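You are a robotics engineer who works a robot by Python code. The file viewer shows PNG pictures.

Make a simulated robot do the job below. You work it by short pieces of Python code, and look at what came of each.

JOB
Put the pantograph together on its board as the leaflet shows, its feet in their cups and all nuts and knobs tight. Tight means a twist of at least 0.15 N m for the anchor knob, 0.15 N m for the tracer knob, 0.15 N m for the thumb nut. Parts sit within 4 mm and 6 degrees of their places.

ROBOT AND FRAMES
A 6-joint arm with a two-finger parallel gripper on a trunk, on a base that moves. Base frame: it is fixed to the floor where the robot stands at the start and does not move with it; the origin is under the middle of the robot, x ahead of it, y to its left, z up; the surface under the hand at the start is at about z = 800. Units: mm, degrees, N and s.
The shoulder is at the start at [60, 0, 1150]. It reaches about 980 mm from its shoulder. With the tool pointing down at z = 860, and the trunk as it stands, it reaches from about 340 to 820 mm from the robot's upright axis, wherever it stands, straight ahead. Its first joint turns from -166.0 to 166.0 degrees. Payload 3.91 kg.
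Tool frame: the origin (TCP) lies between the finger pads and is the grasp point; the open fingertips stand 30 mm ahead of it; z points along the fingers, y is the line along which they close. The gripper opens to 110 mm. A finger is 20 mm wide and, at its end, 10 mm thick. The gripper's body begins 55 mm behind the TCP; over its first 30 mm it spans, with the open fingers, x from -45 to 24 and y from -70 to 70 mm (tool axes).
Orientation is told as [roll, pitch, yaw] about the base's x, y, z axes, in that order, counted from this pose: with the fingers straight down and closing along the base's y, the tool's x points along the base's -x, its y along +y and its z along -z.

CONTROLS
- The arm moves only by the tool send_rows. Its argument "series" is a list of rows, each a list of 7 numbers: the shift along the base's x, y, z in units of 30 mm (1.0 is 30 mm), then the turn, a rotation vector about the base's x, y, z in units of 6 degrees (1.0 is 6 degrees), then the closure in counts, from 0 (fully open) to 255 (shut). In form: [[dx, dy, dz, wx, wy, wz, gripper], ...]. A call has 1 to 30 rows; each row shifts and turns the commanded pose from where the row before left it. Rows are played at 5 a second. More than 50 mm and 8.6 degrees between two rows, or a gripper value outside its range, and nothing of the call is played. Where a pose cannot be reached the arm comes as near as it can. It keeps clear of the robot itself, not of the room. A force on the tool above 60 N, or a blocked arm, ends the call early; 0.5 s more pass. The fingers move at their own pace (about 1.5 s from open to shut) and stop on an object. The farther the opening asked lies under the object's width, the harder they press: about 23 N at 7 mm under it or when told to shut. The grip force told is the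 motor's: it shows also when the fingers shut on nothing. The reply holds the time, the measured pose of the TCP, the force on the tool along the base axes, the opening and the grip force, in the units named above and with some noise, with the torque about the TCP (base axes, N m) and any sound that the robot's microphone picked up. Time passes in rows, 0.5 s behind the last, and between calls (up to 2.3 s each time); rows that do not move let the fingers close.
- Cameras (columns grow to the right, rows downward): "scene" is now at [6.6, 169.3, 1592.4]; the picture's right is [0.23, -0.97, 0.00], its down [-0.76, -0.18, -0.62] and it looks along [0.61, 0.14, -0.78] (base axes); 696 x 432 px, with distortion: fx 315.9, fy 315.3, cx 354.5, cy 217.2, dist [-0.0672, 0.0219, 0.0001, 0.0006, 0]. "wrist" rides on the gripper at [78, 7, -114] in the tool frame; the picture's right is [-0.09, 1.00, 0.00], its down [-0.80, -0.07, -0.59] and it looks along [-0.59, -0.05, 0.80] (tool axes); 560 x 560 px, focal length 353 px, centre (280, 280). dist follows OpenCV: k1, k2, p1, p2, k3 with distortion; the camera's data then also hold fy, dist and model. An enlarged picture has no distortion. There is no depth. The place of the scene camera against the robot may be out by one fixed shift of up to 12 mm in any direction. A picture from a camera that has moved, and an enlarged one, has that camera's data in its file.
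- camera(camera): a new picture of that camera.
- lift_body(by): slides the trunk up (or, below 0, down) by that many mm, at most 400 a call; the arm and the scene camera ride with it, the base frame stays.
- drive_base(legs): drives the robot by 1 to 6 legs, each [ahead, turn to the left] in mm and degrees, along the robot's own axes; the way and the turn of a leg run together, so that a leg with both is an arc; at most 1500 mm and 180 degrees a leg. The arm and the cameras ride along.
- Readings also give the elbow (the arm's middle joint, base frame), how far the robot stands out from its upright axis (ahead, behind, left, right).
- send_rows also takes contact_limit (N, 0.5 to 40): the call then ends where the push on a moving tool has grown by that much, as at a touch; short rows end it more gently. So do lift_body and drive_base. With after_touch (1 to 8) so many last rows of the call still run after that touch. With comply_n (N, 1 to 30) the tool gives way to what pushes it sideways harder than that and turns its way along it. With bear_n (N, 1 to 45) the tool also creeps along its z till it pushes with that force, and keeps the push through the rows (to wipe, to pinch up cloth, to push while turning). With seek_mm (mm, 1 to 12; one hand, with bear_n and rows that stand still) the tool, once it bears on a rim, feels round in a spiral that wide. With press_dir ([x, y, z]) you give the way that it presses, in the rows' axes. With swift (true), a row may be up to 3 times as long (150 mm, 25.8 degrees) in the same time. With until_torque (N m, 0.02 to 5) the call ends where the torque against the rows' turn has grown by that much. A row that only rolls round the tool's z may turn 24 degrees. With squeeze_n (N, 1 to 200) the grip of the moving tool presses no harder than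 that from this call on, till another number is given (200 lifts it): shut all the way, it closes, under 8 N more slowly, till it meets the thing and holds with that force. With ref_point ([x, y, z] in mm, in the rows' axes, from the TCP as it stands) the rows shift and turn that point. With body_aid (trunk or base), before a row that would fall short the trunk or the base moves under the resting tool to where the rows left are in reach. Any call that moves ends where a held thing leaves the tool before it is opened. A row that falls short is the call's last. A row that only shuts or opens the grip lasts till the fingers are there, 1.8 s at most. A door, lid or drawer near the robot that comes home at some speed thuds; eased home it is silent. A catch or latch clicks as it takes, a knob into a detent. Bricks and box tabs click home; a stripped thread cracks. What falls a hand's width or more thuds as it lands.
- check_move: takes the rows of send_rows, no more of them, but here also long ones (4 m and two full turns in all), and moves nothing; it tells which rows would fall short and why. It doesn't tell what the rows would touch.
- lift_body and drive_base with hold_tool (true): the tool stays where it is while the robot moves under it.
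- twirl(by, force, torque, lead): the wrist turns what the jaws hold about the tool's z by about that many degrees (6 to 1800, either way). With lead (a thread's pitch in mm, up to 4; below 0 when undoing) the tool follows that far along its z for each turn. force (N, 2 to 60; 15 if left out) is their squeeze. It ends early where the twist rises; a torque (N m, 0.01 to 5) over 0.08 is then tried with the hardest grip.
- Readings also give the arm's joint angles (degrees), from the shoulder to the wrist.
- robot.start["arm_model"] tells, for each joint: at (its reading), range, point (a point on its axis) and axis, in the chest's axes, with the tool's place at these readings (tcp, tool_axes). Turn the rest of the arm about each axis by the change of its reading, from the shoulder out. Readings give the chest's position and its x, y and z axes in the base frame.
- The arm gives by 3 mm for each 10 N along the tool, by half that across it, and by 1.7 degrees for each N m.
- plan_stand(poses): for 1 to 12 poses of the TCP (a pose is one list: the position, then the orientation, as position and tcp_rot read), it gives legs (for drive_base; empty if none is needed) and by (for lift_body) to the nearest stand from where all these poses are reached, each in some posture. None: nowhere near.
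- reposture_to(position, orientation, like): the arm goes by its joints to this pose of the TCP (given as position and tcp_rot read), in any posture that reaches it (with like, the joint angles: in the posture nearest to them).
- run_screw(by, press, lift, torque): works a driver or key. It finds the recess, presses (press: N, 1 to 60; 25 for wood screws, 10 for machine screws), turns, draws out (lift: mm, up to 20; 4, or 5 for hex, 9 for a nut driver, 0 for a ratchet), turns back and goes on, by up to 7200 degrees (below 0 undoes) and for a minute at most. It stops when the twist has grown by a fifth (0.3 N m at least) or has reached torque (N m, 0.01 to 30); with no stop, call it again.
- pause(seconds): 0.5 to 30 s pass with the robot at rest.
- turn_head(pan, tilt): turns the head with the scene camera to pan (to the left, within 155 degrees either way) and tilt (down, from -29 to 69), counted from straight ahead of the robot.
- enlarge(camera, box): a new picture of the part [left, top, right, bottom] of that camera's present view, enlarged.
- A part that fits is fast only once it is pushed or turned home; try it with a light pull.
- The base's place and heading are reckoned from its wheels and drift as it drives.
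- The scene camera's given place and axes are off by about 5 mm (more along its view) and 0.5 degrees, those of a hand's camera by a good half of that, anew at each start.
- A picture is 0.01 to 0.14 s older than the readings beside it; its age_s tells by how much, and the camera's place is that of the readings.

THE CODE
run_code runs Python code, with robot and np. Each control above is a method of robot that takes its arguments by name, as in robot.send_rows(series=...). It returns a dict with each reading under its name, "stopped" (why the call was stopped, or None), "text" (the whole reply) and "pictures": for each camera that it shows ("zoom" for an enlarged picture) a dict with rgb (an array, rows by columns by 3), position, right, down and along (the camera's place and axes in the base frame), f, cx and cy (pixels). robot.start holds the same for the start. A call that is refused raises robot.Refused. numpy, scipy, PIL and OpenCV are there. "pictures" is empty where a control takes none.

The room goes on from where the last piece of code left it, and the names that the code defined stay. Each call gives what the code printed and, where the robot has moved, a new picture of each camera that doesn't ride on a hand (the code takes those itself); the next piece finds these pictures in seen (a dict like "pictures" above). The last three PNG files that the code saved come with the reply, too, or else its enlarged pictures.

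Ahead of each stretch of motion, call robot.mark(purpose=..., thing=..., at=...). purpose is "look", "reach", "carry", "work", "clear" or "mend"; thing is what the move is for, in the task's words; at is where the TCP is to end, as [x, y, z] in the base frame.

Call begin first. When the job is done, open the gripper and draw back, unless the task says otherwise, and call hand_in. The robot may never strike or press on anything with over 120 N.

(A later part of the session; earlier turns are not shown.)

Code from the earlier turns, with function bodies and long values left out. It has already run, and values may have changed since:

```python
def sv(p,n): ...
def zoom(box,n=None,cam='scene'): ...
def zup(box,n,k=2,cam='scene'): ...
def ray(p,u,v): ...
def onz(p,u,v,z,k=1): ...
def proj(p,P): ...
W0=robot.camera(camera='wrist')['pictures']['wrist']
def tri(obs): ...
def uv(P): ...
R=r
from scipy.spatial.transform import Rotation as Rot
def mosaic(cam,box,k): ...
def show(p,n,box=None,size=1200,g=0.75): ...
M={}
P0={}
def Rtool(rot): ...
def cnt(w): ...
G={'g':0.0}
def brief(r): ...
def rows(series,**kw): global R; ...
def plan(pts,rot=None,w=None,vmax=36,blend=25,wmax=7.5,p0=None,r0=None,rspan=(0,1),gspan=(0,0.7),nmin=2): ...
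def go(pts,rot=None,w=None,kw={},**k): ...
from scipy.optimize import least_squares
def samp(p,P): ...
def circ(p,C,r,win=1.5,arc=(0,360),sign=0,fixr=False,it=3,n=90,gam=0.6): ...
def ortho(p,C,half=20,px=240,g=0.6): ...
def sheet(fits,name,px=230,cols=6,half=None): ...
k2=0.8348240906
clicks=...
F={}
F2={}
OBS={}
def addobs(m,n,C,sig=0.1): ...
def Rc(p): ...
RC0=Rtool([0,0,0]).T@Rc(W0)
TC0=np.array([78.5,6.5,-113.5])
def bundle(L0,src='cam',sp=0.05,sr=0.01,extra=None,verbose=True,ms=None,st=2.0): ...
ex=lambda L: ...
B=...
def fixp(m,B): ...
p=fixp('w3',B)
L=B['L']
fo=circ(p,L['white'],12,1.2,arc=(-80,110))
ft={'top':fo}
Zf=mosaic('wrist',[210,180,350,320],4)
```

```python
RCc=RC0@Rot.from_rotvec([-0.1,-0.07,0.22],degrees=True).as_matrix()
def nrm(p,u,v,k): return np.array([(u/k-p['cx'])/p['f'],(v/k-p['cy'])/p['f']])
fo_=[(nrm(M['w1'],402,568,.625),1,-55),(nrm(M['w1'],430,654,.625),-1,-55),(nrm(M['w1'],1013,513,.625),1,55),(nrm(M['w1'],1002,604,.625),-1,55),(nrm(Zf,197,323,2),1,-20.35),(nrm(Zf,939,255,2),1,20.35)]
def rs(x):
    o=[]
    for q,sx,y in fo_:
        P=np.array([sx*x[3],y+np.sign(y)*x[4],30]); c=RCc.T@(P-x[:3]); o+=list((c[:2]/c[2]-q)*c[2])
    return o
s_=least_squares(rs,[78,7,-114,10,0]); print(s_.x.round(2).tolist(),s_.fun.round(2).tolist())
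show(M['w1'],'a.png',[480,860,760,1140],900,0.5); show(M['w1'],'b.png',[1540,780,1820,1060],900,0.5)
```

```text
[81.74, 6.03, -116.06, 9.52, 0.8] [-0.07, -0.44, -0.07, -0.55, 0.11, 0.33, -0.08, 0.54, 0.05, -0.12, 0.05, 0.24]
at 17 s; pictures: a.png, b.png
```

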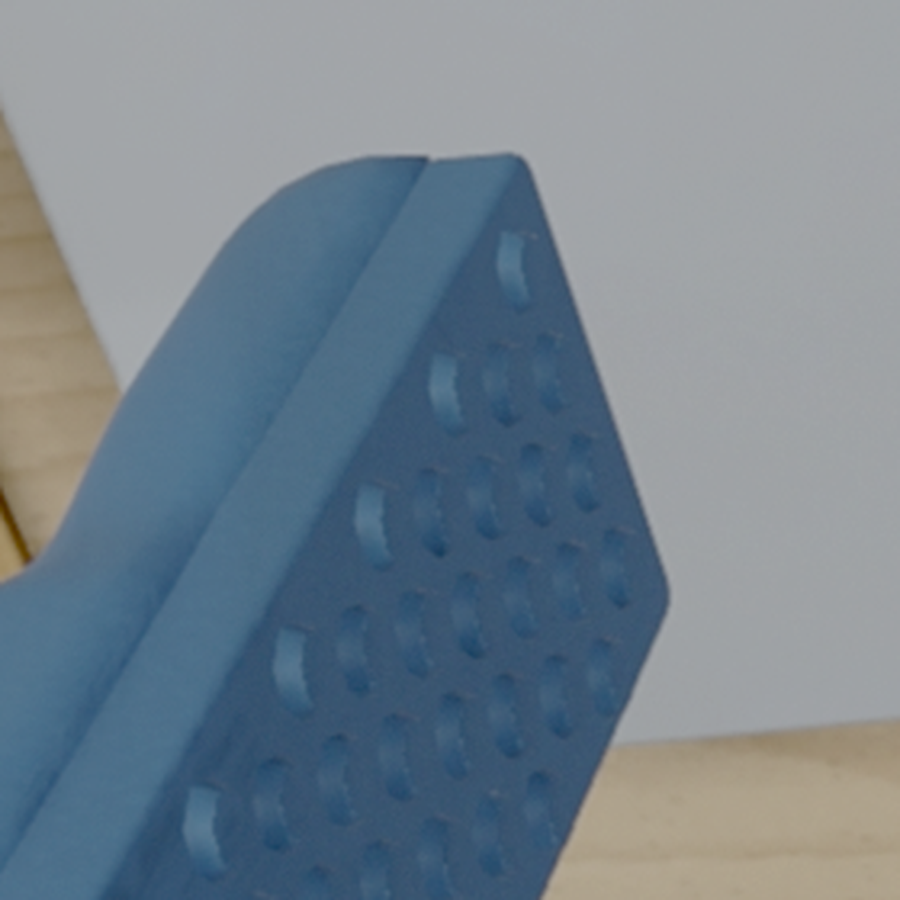

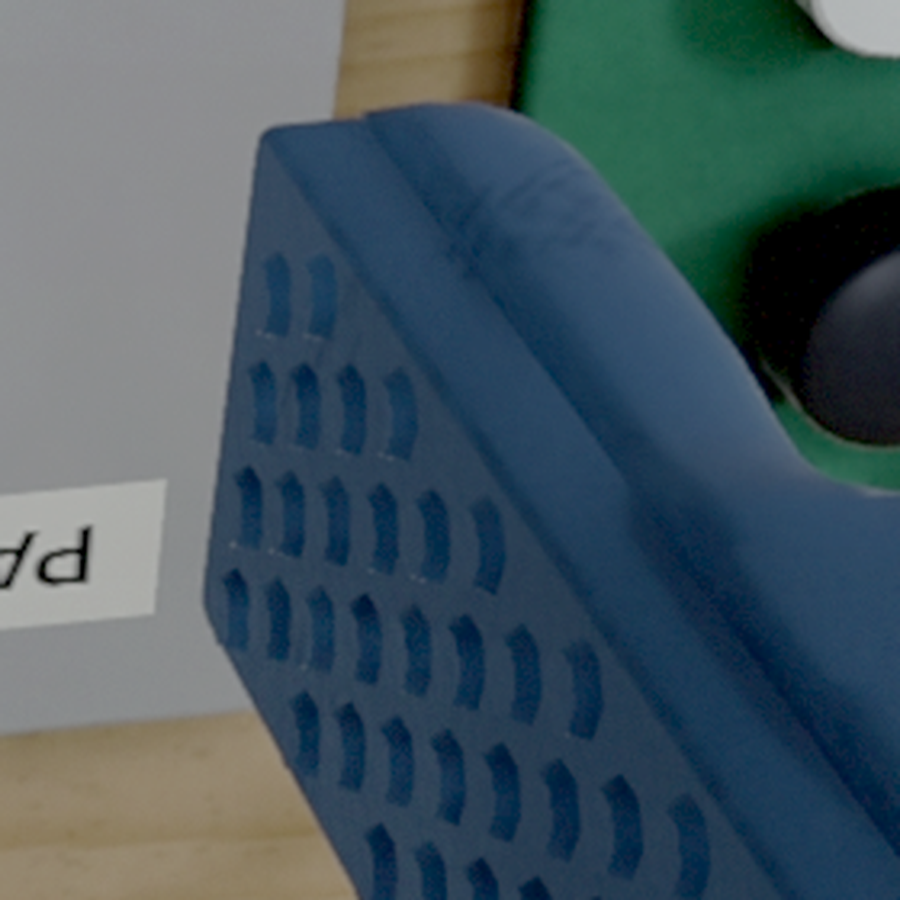

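```python
TC0=np.array([78.4,6.6,-113.6])
FING=[(nrm(M['w1'],642.4,907.3,1),1,-55),(nrm(M['w1'],688.5,1046.1,1),-1,-55),(nrm(M['w1'],1621.5,820.4,1),1,55),(nrm(M['w1'],1603.2,968.2,1),-1,55),(nrm(Zf,197,322,2),1,-20.35),(nrm(Zf,939,254,2),1,20.35)]
def toolpose(p,a=0.5):
    R1=Rtool(p['rot']); R2=Rc(p)@RC0.T; t2=p['position']-R2@TC0
    return Rot.from_rotvec(a*Rot.from_matrix(R2@R1.T).as_rotvec()).as_matrix()@R1,(1-a)*p['tcp']+a*t2
def bundle(L0,sp=0.35,sr=0.07,extra=None,verbose=True,ms=None,a=0.5):
    obs={k:v for k,v in OBS.items() if k[1] in L0 and (ms is None or k[0] in ms)}
    ms=sorted({m for m,_ in obs}); ls=sorted({n for _,n in obs}); TP={m:toolpose(M[m],a) for m in ms if M[m]['cam']=='wrist'}
    def pose(m,x):
        p=M[m]; i=ms.index(m); d=x[14+6*i:20+6*i]; D=Rot.from_rotvec(d[:3],degrees=True).as_matrix()
        if p['cam']=='wrist':
            Rt=D@TP[m][0]; t=TP[m][1]+d[3:]
            return Rt@RC0@Rot.from_rotvec(x[0:3],degrees=True).as_matrix(),t+Rt@(TC0+x[3:6])
        return D@Rc(p)@Rot.from_rotvec(x[6:9],degrees=True).as_matrix(),p['position']+x[9:12]+d[3:]
    n0=14+6*len(ms)
    def res(x):
        L={n:x[n0+3*i:n0+3*i+3] for i,n in enumerate(ls)}; Ps={m:pose(m,x) for m in ms}; out=[]
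        for (m,n),v in obs.items():
            A,t=Ps[m]; q=A.T@(L[n]-t); out+=[(q[0]/q[2]-v[0])/v[2],(q[1]/q[2]-v[1])/v[2]]
        Rm=RC0@Rot.from_rotvec(x[0:3],degrees=True).as_matrix()
        for q,sx,y in FING:
            c=Rm.T@(np.array([sx*x[12],y+np.sign(y)*x[13],30])-TC0-x[3:6]); out+=list((c[:2]/c[2]-q)*c[2]/0.12)
        out+=list(x[0:3]/0.3)+list(x[3:6]/2.)+list(x[6:9]/0.5)+list(x[9:12]/8)+[(x[13]-0.5)/0.3]
        for i,m in enumerate(ms):
            d=x[14+6*i:20+6*i]; out+=list(d[:3]/(sr if M[m]['cam']=='wrist' else 0.01))+list(d[3:]/(sp if M[m]['cam']=='wrist' else 0.1))
        if extra: out+=extra(L)
        return np.array(out)
    x0=np.r_[np.zeros(n0),np.concatenate([L0[n] for n in ls])]; x0[12]=9.5
    s=least_squares(res,x0); x=s.x; sd=np.sqrt(np.diag(np.linalg.pinv(s.jac.T@s.jac)))
    L={n:x[n0+3*i:n0+3*i+3] for i,n in enumerate(ls)}
    with np.printoptions(precision=2):
        print('chi2',round(2*s.cost,1),'dof',len(s.fun)-len(x),'wrist',x[:6],sd[:6],'scene',x[6:12],x[12:14])
        if verbose:
            for i,m in enumerate(ms): print('  ',m,x[14+6*i:20+6*i])
            for i,n in enumerate(ls): print('  ',n,L[n],sd[n0+3*i:n0+3*i+3])
    return dict(L=L,x=x,P={m:pose(m,x) for m in ms},res={k:s.fun[2*i:2*i+2] for i,k in enumerate(obs)})
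def click(m,n,u,v,k,sig=0.3,z=815): addobs(m,n,onz(M[m],u,v,z,k),sig)
click('w1','studtop',1003,176,.625,.4);click('w2','studtop',634,19,k2,.3);click('s1','studtop',497,569,1.12,.6)
click('w1','ptop',1277,635,.625,.4);click('w2','ptop',1105,714,k2,.3);click('s1','ptop',83,174,1.12,.6)
B=bundle(P0,extra=ex)
```

```text
chi2 26.8 dof 51 wrist [ 0.05 -0.14  0.57  2.77 -0.56 -2.3 ] [0.11 0.09 0.06 0.35 0.28 0.42] scene [-0.16 -0.13  0.02 -3.96 -1.51  9.05] [9.59 0.7 ]
   s1 [ 0.  0.  0. -0. -0.  0.]
   w1 [ 0.04 -0.    0.07 -0.1   0.25  0.03]
   w2 [-0.05 -0.01 -0.04  0.13 -0.45 -0.02]
   w3 [ 0.01  0.01 -0.03 -0.03  0.21 -0.02]
   n1 [497.65 656.26 817.73] [0.44 0.4  0.78]
   n2 [437.85 660.28 817.73] [0.42 0.41 0.79]
   n3 [459.16 619.68 817.7 ] [0.41 0.35 0.78]
   ptop [588.03 706.33 890.61] [0.85 0.96 1.33]
   red [474.43 338.41 814.03] [0.55 0.4  0.87]
   right [599.03 286.22 813.32] [0.66 0.5  0.9 ]
   studtop [422.74 504.38 838.99] [0.44 0.37 1.13]
   top [672.16 399.78 813.32] [0.71 0.43 0.9 ]
   weight [510.36 623.23 823.34] [0.46 0.39 0.89]
   white [545.89 641.93 814.98] [0.49 0.39 0.81]
at 17 s; pictures: none, as the robot has not moved
```

```python
def here():
    p=robot.camera(camera='wrist')['pictures']['wrist']; p=dict(p,tcp=np.array(R['position']),rot=np.array(R['tcp_rot']))
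    Rt,t=toolpose(p); return t,Rot.from_matrix(Rt@np.diag([-1.,1,-1])).as_euler('xyz',degrees=True)
def setcal(B):
    global RCM,TCM
    RCM=RC0@Rot.from_rotvec(B['x'][:3],degrees=True).as_matrix(); TCM=TC0+B['x'][3:6]
setcal(B)
def cw(p):
    q=dict(p)
    if p['cam']=='wrist':
        Rt,t=toolpose(p); A=Rt@RCM; q.update(position=t+Rt@TCM,Rt=Rt,t=t)
    else: A=Rc(p)@Rot.from_rotvec(B['x'][6:9],degrees=True).as_matrix(); q.update(position=p['position']+B['x'][9:12])
    q.update(right=A[:,0],down=A[:,1],along=A[:,2]); return q
def eul(Rt): return Rot.from_matrix(Rt@np.diag([-1.,1,-1])).as_euler('xyz',degrees=True)
def snap(name,box=[0,0,560,340],k=3,cam='wrist'):
    M[name]=mosaic(cam,box,k); q=cw(M[name])
    if cam=='wrist':
        R2,t2=toolpose(M[name],1); print(name,'tool',q['t'].round(2).tolist(),eul(q['Rt']).round(2).tolist(),'cam-tcp',(t2-q['tcp']).round(2).tolist(),(eul(R2)-q['rot']).round(2).tolist())
    return q
np.set_printoptions(precision=2,suppress=True)
robot.mark(purpose='reach',thing='white spacer',at=[545.9,641.9,837.3])
t_,e_=here()
s=plan([[545.9,641.9,860],[545.9,641.9,837.3]],[0,0,17],None,p0=t_,r0=e_,vmax=20)
rows(s+[[0,0,0,0,0,0,255]])
p=snap('w4',[140,90,420,340],4); show(p,'a.png')
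```

```text
t 18.7 pos [544.8, 641.5, 835.8] rot [0.0, -0.4, 16.7] F [1.0, 0.6, 0.3] M [0.03, 0.04, 0.02] w 20.9 gf 23.1 stop None
    joints allow a turn about the tool's z of: [140.0, -190.0]
w4 tool [544.81, 641.59, 836.05] [0.03, -0.35, 16.69] cam-tcp [0.02, 0.17, 0.5] [0.07, 0.11, -0.02]
at 19 s; pictures: scene, a.png
```

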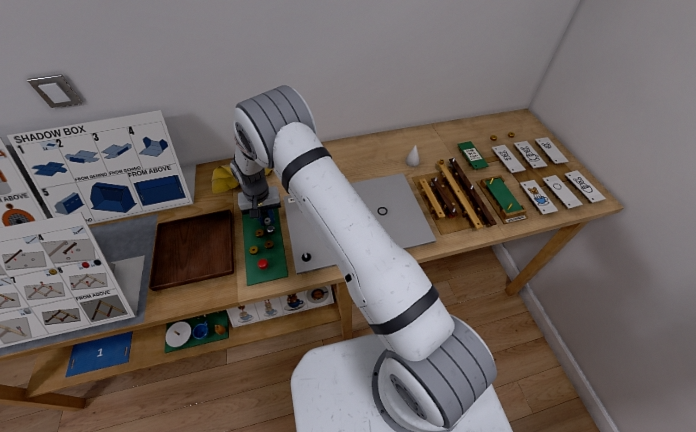

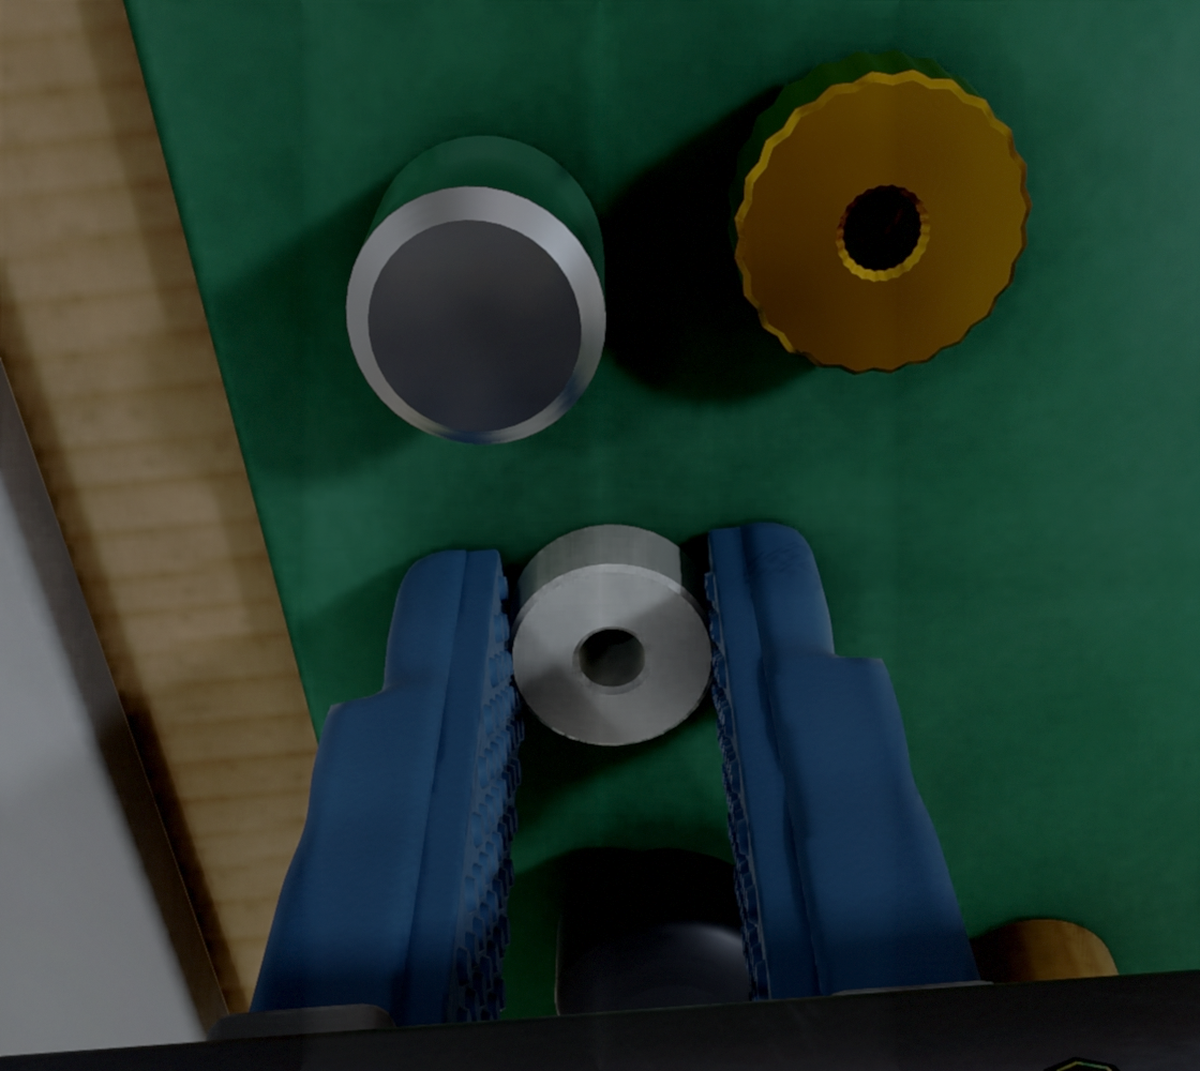

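```python
print(t_,e_)
L=B['L']; k_=1200/p['rgb'].shape[1]
ft={'n1':circ(p,onz(p,882,230,L['n1'][2],k_),3.3,0.6,sign=1),'weight':circ(p,onz(p,476,318,L['weight'][2],k_),11,0.8),'wtop':circ(p,onz(p,476,326,L['weight'][2]+2,k_),9,0.8),
 'sp_in':circ(p,onz(p,610,658,L['white'][2],k_),3.3,0.6,sign=1),'sp_out':circ(p,onz(p,610,658,L['white'][2],k_),11,0.8,arc=(-50,85),sign=-1)}
for n,f in ft.items(): print(n,f['C'],round(f['r'],2),round(f['err'],3),'tool',p['Rt'].T@(f['C']-p['t']))
sheet(ft,'a.png')
addobs('w4','n1',ft['n1']['C']); addobs('w4','weight',ft['weight']['C'],0.15)
robot.mark(purpose='carry',thing='white spacer',at=[422.7,504.4,847])
go([[544.8,641.5,895],[422.7,504.4,895],[422.7,504.4,885]],[0,0,17],p0=p['t'],r0=eul(p['Rt']))
p=snap('w5',[140,90,420,340],4); show(p,'b.png')
```

```text
[542.45 636.43 884.7 ] [ 0.21  0.08 17.3 ]
n1 [496.65 655.4  817.73] 3.47 0.078 tool [42.27 27.06 18.08]
weight [509.38 622.56 823.34] 11.01 0.02 tool [39.47 -8.05 12.47]
wtop [509.38 622.56 825.34] 8.92 0.02 tool [39.46 -8.06 10.47]
sp_in [544.54 641.55 814.98] 3.47 0.026 tool [ 0.39  0.03 21.07]
sp_out [545.3  641.74 814.98] 10.32 0.057 tool [-0.39 -0.   21.07]
t 21.1 pos [422.7, 504.9, 884.9] rot [-0.3, 0.3, 17.2] F [0.1, 0.4, 0.0] M [0.02, -0.01, -0.01] w 20.8 gf 23.5 stop None
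    joints allow a turn about the tool's z of: [150.0, -190.0]
w5 tool [423.22, 504.28, 885.13] [-0.29, 0.25, 17.18] cam-tcp [1.05, -1.23, 0.46] [0.02, -0.1, -0.05]
at 21 s; pictures: scene, a.png, b.png
```

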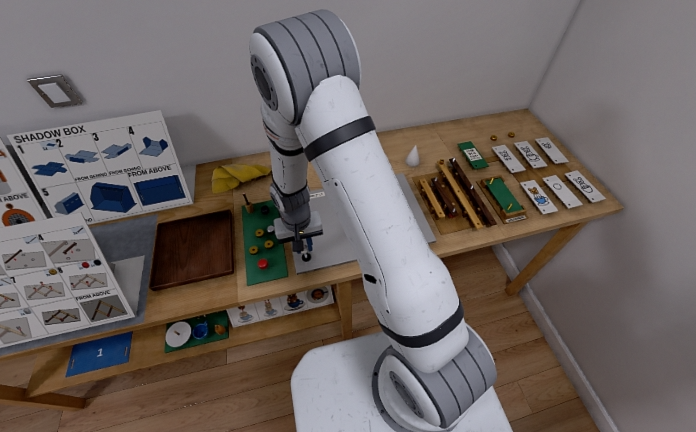

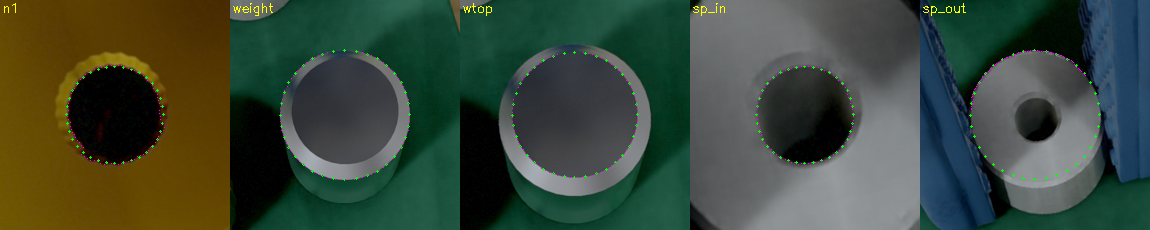

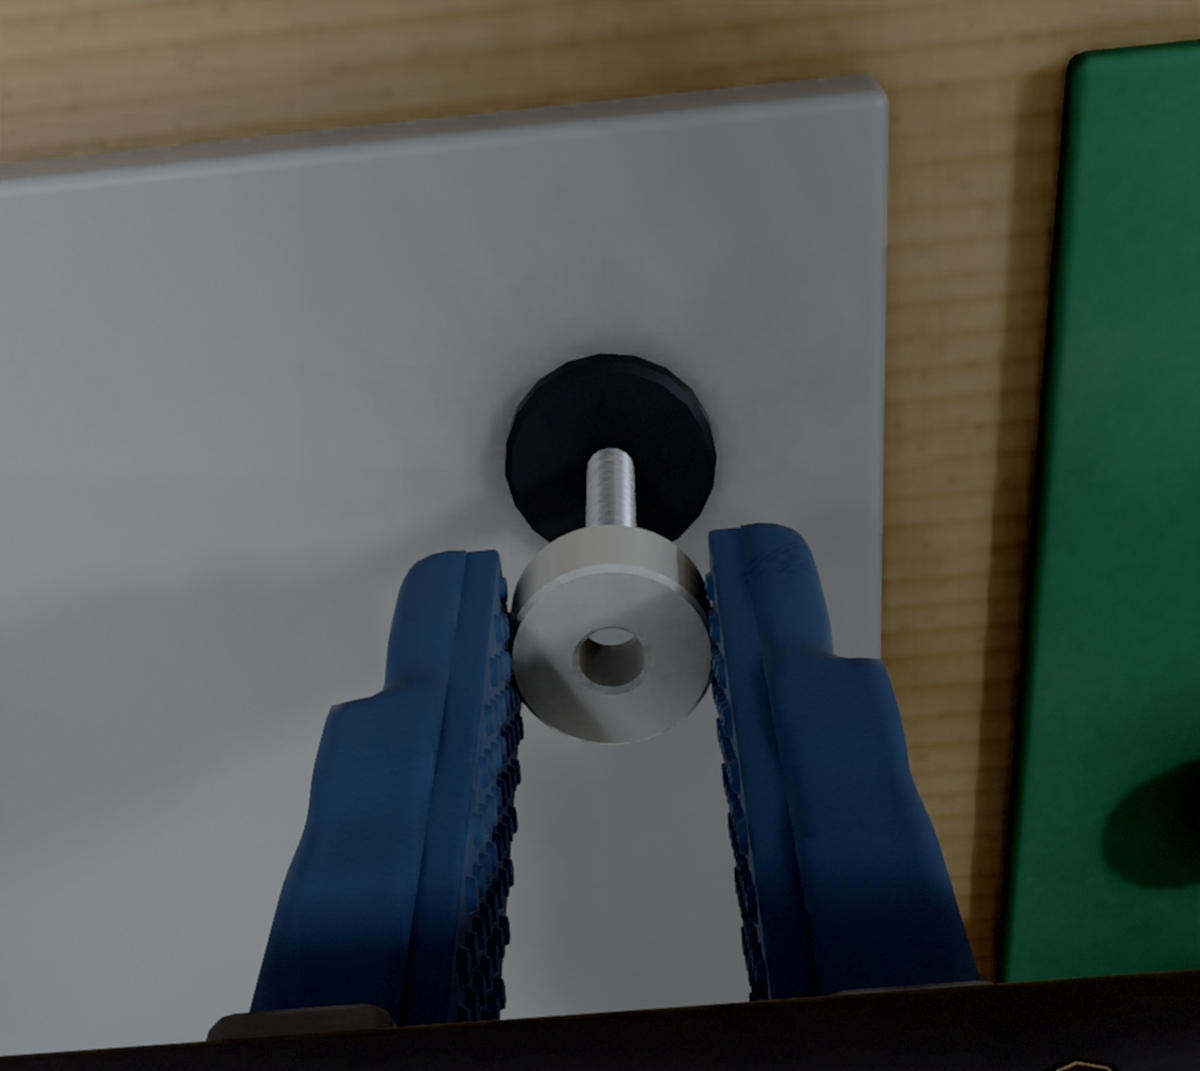

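```python
print(R['pictures'].keys(), R['pictures'].get('wrist',{}).get('position'), M['w5']['position'])
ft={}
for m,c,k,arc in [('w1',(987,168),.625,(0,360)),('w2',(638,25),k2,(-70,110)),('s1',(505,600),1.12,(50,340)),('w5',(611,460),k_,(70,330))]:
    q=cw(M[m]); f=circ(q,onz(q,*c,813,k),15,1.5,arc=arc,sign=1); ft[m]=f; print(m,f['C'],round(f['r'],2),round(f['err'],3))
def addc(m,n,f,sig=0.1):
    p=f['p']; q=f['C']-p['position']; z=q@p['along']; OBS[m,n]=(q@p['right']/z,q@p['down']/z,sig/z)
for m,f in ft.items(): addc(m,'disc',f,0.12 if m[0]=='w' else 0.25)
p4=cw(M['w4'])
addc('w4','n1',circ(p4,onz(p4,882,230,L['n1'][2],k_),3.3,0.6,sign=1),0.15); addc('w4','weight',circ(p4,onz(p4,476,318,L['weight'][2],k_),11,0.8))
P0['disc']=ft['w5']['C']
sheet(ft,'a.png')
ex2=lambda L:ex(L)+list((L['disc'][:2]-L['studtop'][:2])/0.1)+[(L['disc'][2]-L['top'][2])/1.0]
B=bundle(P0,extra=ex2,a=0); B=bundle(P0,extra=ex2,a=1,verbose=False); B=bundle(P0,extra=ex2); setcal(B)
s3=snap('s3',[250,215,366,287],6,'scene'); show(s3,'b.png')
```

```text
dict_keys([]) None [347.1 487.5 999.2]
w1 [423.25 503.84 813.  ] 14.03 0.095
w2 [422.92 505.06 813.  ] 13.76 0.056
s1 [422.63 504.05 813.  ] 14.18 0.171
w5 [422.53 504.03 813.  ] 14.01 0.104
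chi2 45.7 dof 63 wrist [ 0.25 -0.23  0.57  2.24 -0.34 -2.6 ] [0.09 0.08 0.05 0.32 0.25 0.42] scene [-0.31 -0.03  0.03 -2.49  0.25 10.47] [9.57 0.7 ]
   s1 [ 0.  0. -0. -0.  0.  0.]
   w1 [ 0.06 -0.01  0.07  0.02  0.15  0.05]
   w2 [-0.05  0.01 -0.05 -0.3  -0.39  0.01]
   w3 [-0.01  0.03 -0.03 -0.55 -0.22 -0.47]
   w4 [ 0.01  0.   -0.02  0.42  0.59  0.23]
   w5 [-0.01 -0.02  0.    0.41 -0.13  0.16]
   disc [422.56 504.46 812.31] [0.34 0.23 0.71]
   n1 [497.2  656.12 817.66] [0.36 0.29 0.71]
   n2 [437.46 660.26 817.66] [0.33 0.31 0.71]
   n3 [458.74 619.62 817.65] [0.33 0.25 0.7 ]
   ptop [587.76 706.19 890.17] [0.81 0.91 1.29]
   red [473.91 338.38 814.1 ] [0.47 0.33 0.78]
   right [598.7  286.03 812.68] [0.6  0.42 0.78]
   studtop [422.51 504.46 838.96] [0.35 0.25 1.06]
   top [671.73 399.67 812.68] [0.63 0.35 0.77]
   weight [509.94 623.16 823.16] [0.37 0.25 0.71]
   white [545.5  641.88 814.58] [0.41 0.3  0.73]
chi2 41.1 dof 63 wrist [ 0.11 -0.11  0.54  2.62 -0.65 -2.39] [0.09 0.08 0.05 0.32 0.25 0.42] scene [-0.25 -0.06 -0.01 -2.87 -0.67  9.86] [9.58 0.7 ]
chi2 35.2 dof 63 wrist [ 0.18 -0.17  0.56  2.43 -0.5  -2.5 ] [0.09 0.08 0.05 0.32 0.25 0.42] scene [-0.28 -0.05  0.01 -2.68 -0.21 10.16] [9.58 0.7 ]
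   s1 [ 0.  0.  0. -0. -0.  0.]
   w1 [ 0.05 -0.02  0.07 -0.01  0.24  0.07]
   w2 [-0.06 -0.01 -0.04  0.08 -0.55 -0.07]
   w3 [-0.    0.03 -0.02 -0.4  -0.08 -0.18]
   w4 [ 0.01  0.   -0.01  0.36  0.31  0.17]
   w5 [ 0.    0.   -0.   -0.03  0.08 -0.  ]
   disc [422.54 504.12 812.67] [0.34 0.23 0.71]
   n1 [497.14 655.86 817.78] [0.36 0.29 0.71]
   n2 [437.39 659.96 817.79] [0.34 0.31 0.71]
   n3 [458.69 619.36 817.76] [0.33 0.25 0.7 ]
   ptop [587.63 705.96 890.38] [0.81 0.91 1.28]
   red [473.89 338.18 814.38] [0.47 0.33 0.78]
   right [598.53 285.95 813.19] [0.6  0.42 0.77]
   studtop [422.48 504.13 839.12] [0.35 0.25 1.06]
   top [671.54 399.49 813.19] [0.63 0.35 0.77]
   weight [509.88 622.91 823.29] [0.37 0.25 0.71]
   white [545.38 641.58 814.87] [0.41 0.3  0.73]
at 21 s; pictures: a.png, b.png
```

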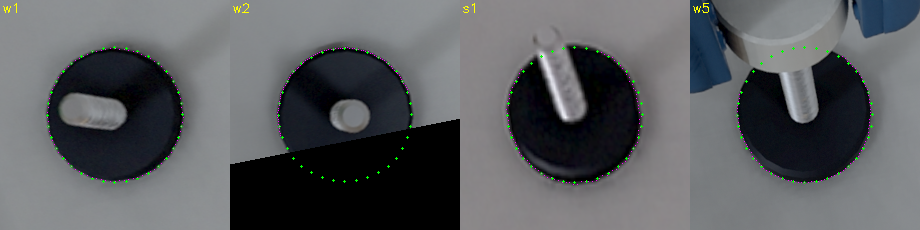

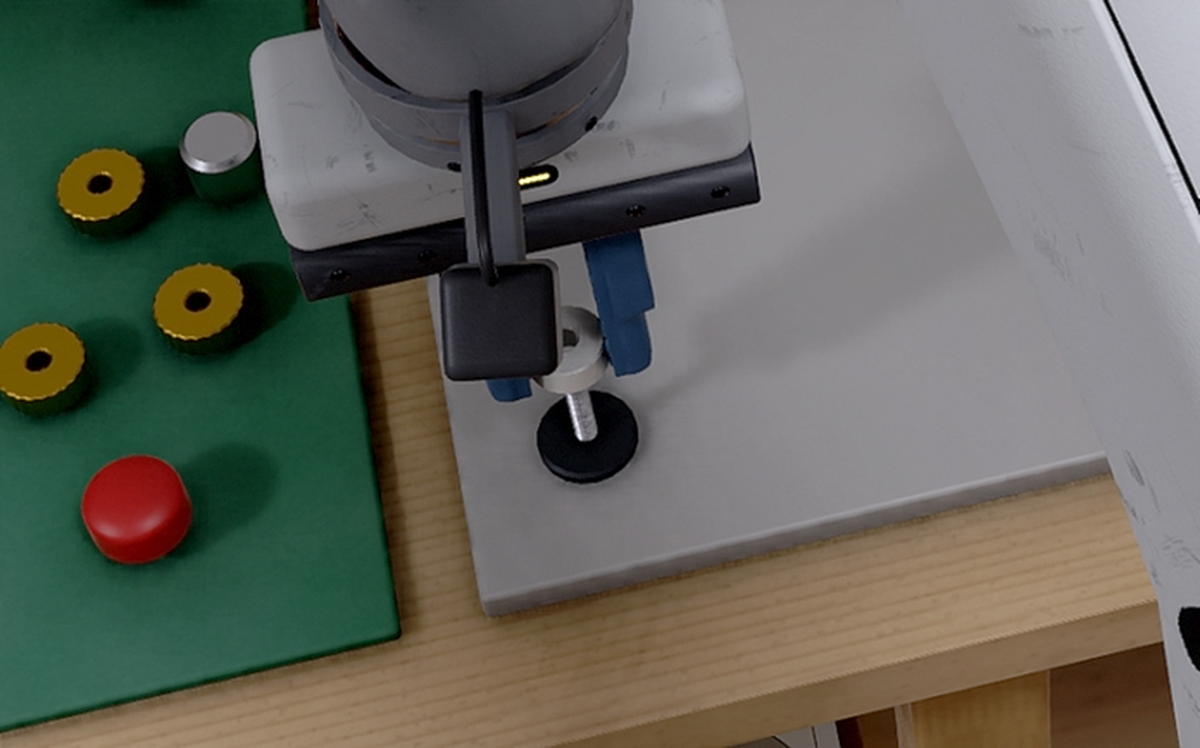

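```python
ANC=np.array([422.5,504.1,812.7])
p=cw(M['w5'])
go([[422.5,504.1,872.5]],[0,0,17],p0=p['t'],r0=eul(p['Rt']),vmax=12)
p=snap('w6',[210,160,350,300],4)
fd=circ(p,ANC,14,1.5,arc=(95,300),sign=1,fixr=True); fs=circ(p,p['t']+p['Rt']@[0,0,21.6],3.45,0.5,sign=1)
print(fd['C'],fd['err'],p['Rt'].T@(fs['C']-p['t']),fs['r'],'bottom',p['t']+p['Rt']@[0,0,30.5])
sheet({'d':fd,'s':fs},'a.png',400)
```

```text
t 21.8 pos [422.5, 504.4, 872.6] rot [0.2, 0.2, 17.4] F [0.2, 0.1, 0.0] M [0.02, 0.02, 0.01] w 20.8 gf 22.7 stop None
    joints allow a turn about the tool's z of: [150.0, -190.0]
w6 tool [422.8, 503.71, 872.93] [0.2, 0.21, 17.3] cam-tcp [0.6, -1.38, 0.67] [-0.0, 0.03, -0.2]
[421.82 503.64 812.7 ] 0.08069774449155975 [ 0.09 -0.   21.6 ] 3.4869972377981164 bottom [422.66 503.78 842.43]
at 22 s; pictures: scene, a.png
```

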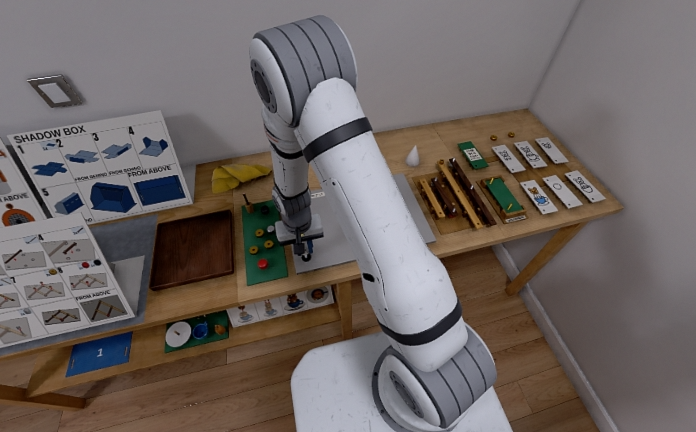

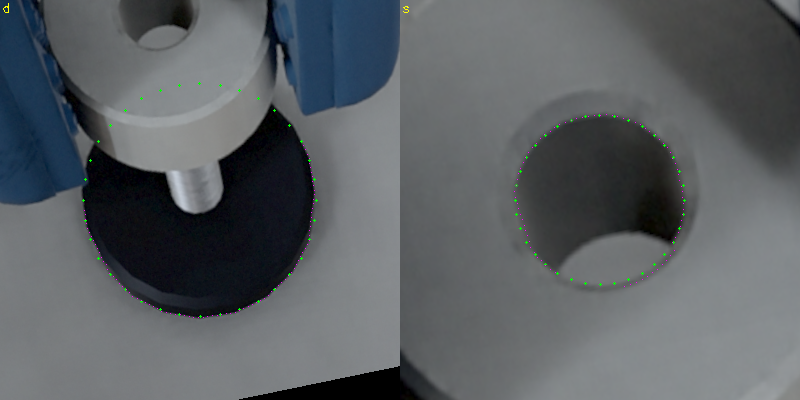

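```python
def down(dz,dxy=(0,0),drot=(0,0,0),lim=6,step=4,first=1.0,**kw):
    n=max(1,int(np.ceil((dz-first)/step)))
    s=[[dxy[0]/30,dxy[1]/30,-first/30,*(np.array(drot)/6),G['g']]]+[[0,0,-(dz-first)/n/30,0,0,0,G['g']]]*n
    return rows(s,contact_limit=lim,**kw)
robot.mark(purpose='carry',thing='white spacer',at=[422.4,504,844.5])
down(28.5,(-0.4,-0.1),lim=5,step=3)
p=snap('w7',[210,160,350,300],4); show(p,'a.png',size=900)
```

```text
t 24.8 pos [422.5, 503.5, 846.2] rot [0.2, 0.1, 17.4] F [-0.1, 0.4, 0.9] M [-0.04, 0.01, 0.01] w 20.8 gf 23.4 stop stopped in row 11: the force on the tool changed by as much as was asked; the commanded pose now lies on the row's line, as far along as the tool got
    joints allow a turn about the tool's z of: [150.0, -190.0]
    stopped in row 11: the force on the tool changed by as much as was asked; the commanded pose now lies on the row's line, as far along as the tool got
w7 tool [422.49, 503.5, 846.12] [0.23, 0.13, 17.3] cam-tcp [-0.02, -0.01, -0.15] [0.06, 0.06, -0.19]
at 25 s; pictures: scene, a.png
```

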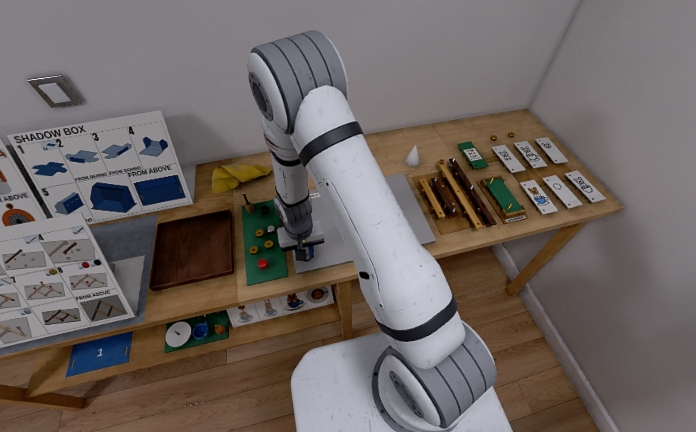

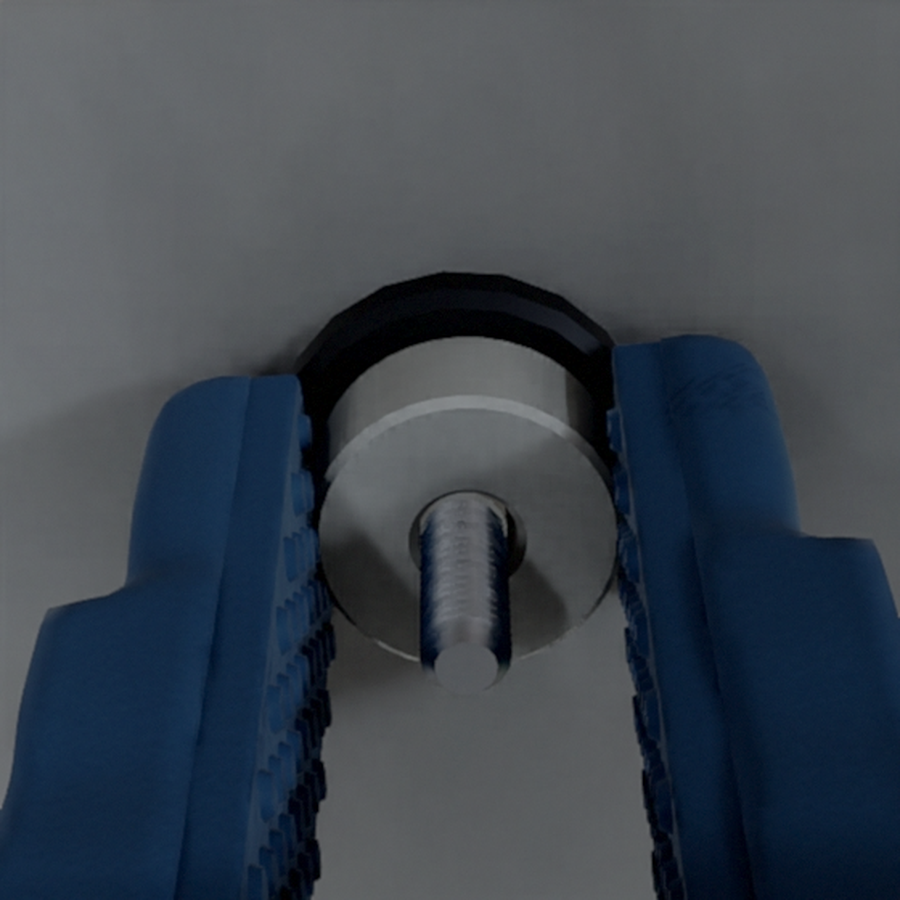

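```python
k_=900/p['rgb'].shape[1]
f=circ(p,onz(p,466,668,839,k_),2.0,0.5); print(f['C'],f['r'],f['err'])
addc('w7','studtop',dict(p=p,C=onz(p,466,669,839,k_)),0.1)
q=cw(M['s2']); ks=1.7241379
for n,c in dict(ld_hole=(890,731),ld_mid=(677,404),ld_end=(494,121),ll_hole=(748,763),ll_mid=(544,432),sl_n=(359,654),sl_f=(189,337),sd_n=(495,635),sd_f=(310,324)).items():
    P0[n]=onz(q,*c,828,ks); print(n,P0[n])
print('supports',[onz(q,*c,823,ks) for c in [(755,618),(525,256)]])
robot.mark(purpose='clear',thing='white spacer',at=[422.5,503.5,885])
s=[[0,0,0,0,0,0,cnt(32)]]; G['g']=cnt(32)
rows(s+plan([[422.5,503.5,900],[500,300,990]],[0,0,17],p0=p['t'],r0=eul(p['Rt'])))
p=snap('w8',k=4); print(show(p,'a.png',size=1400))
```

```text
[423.72 503.55 839.  ] 2.051380960515464 0.032747582768403394
ld_hole [563.37 -47.7  828.  ]
ld_mid [693.26  -7.67 828.  ]
ld_end [824.25  32.23 828.  ]
ll_hole [549.73  -2.83 828.  ]
ll_mid [679.32  37.38 828.  ]
sl_n [586.16 107.99 828.  ]
sl_f [716.59 148.05 828.  ]
sd_n [595.25  65.37 828.  ]
sd_f [724.11 107.44 828.  ]
supports [array([609.21, -18.03, 823.  ]), array([763.59,  29.39, 823.  ])]
t 28.0 pos [500.1, 299.9, 990.4] rot [0.0, -0.2, 16.8] F [-0.9, -0.1, 0.5] M [0.0, 0.03, 0.01] w 31.5 gf 0.2 stop None
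    joints allow a turn about the tool's z of: [180.0, -160.0]
w8 tool [499.48, 300.73, 991.08] [-0.06, -0.26, 16.78] cam-tcp [-1.25, 1.66, 1.36] [-0.12, -0.12, -0.04]
0.625
at 28 s; pictures: scene, a.png
```

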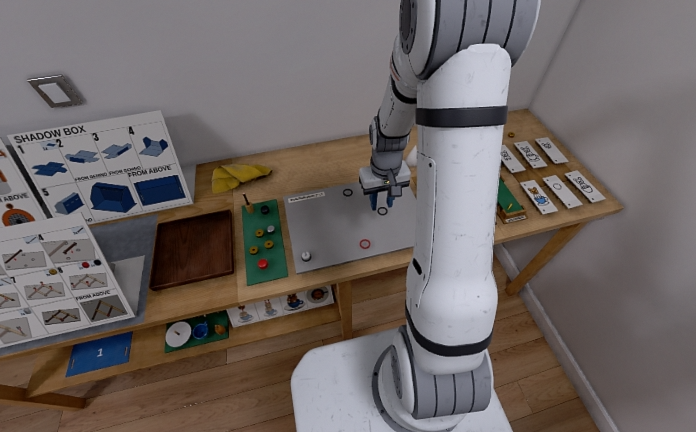

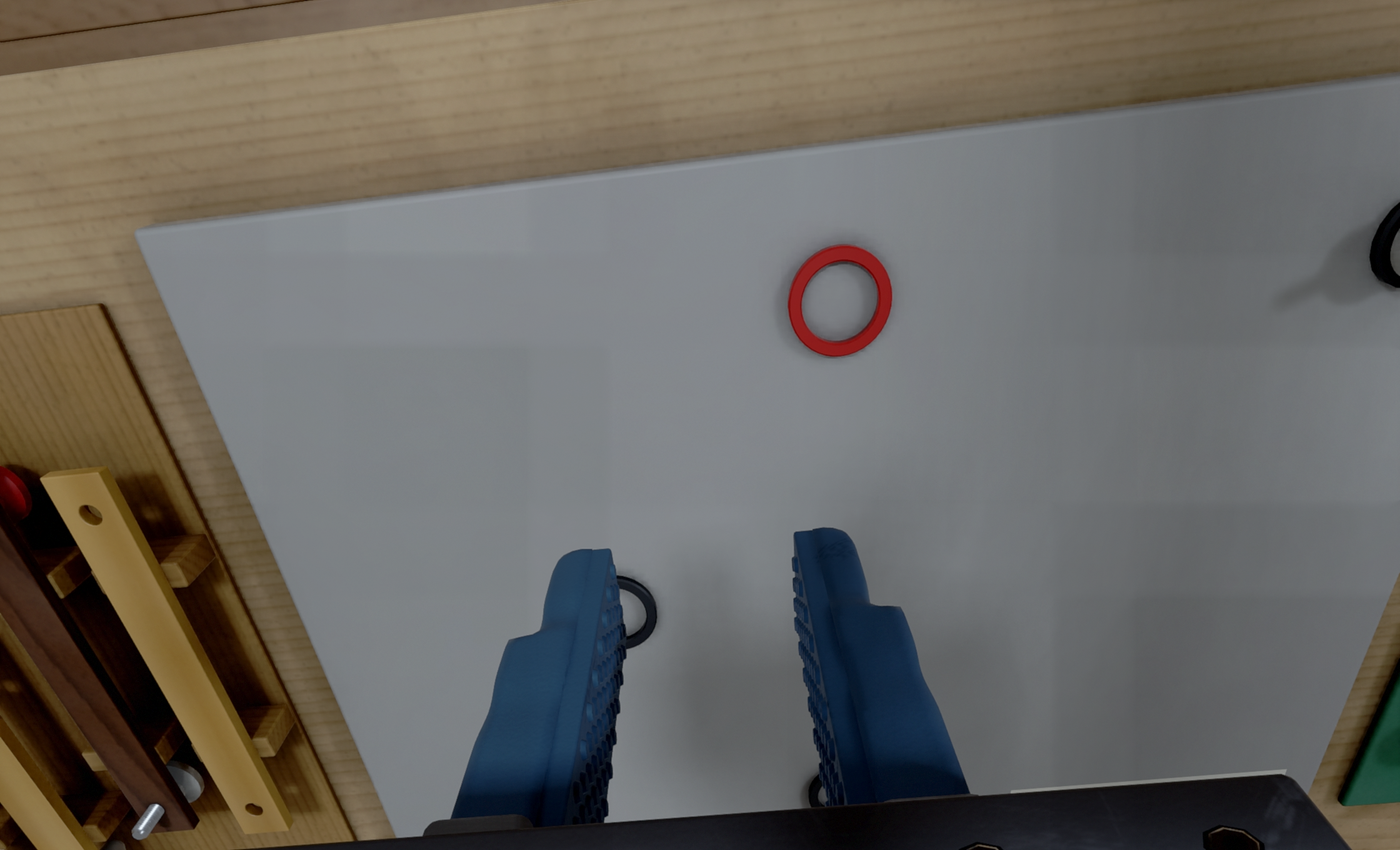

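```python
robot.mark(purpose='reach',thing='long dark bar',at=[628,-23,857])
go([[610,35,990]],[0,0,17],p0=p['t'],r0=eul(p['Rt']))
p=snap('w9',k=4); print(show(p,'a.png',size=1400))
s4=snap('s4',[270,170,440,285],6,'scene'); print(show(s4,'b.png',size=1400))
```

```text
t 30.7 pos [609.8, 35.5, 989.6] rot [0.2, 0.2, 16.9] F [0.5, 0.0, -0.3] M [-0.03, 0.0, 0.01] w 31.5 gf 0.0 stop None
    joints allow a turn about the tool's z of: [210.0, -130.0]
w9 tool [609.68, 34.95, 989.16] [0.16, 0.27, 16.82] cam-tcp [-0.24, -1.1, -0.88] [-0.08, 0.14, -0.16]
0.625
1.3712047012732616
at 31 s; pictures: scene, a.png, b.png
```

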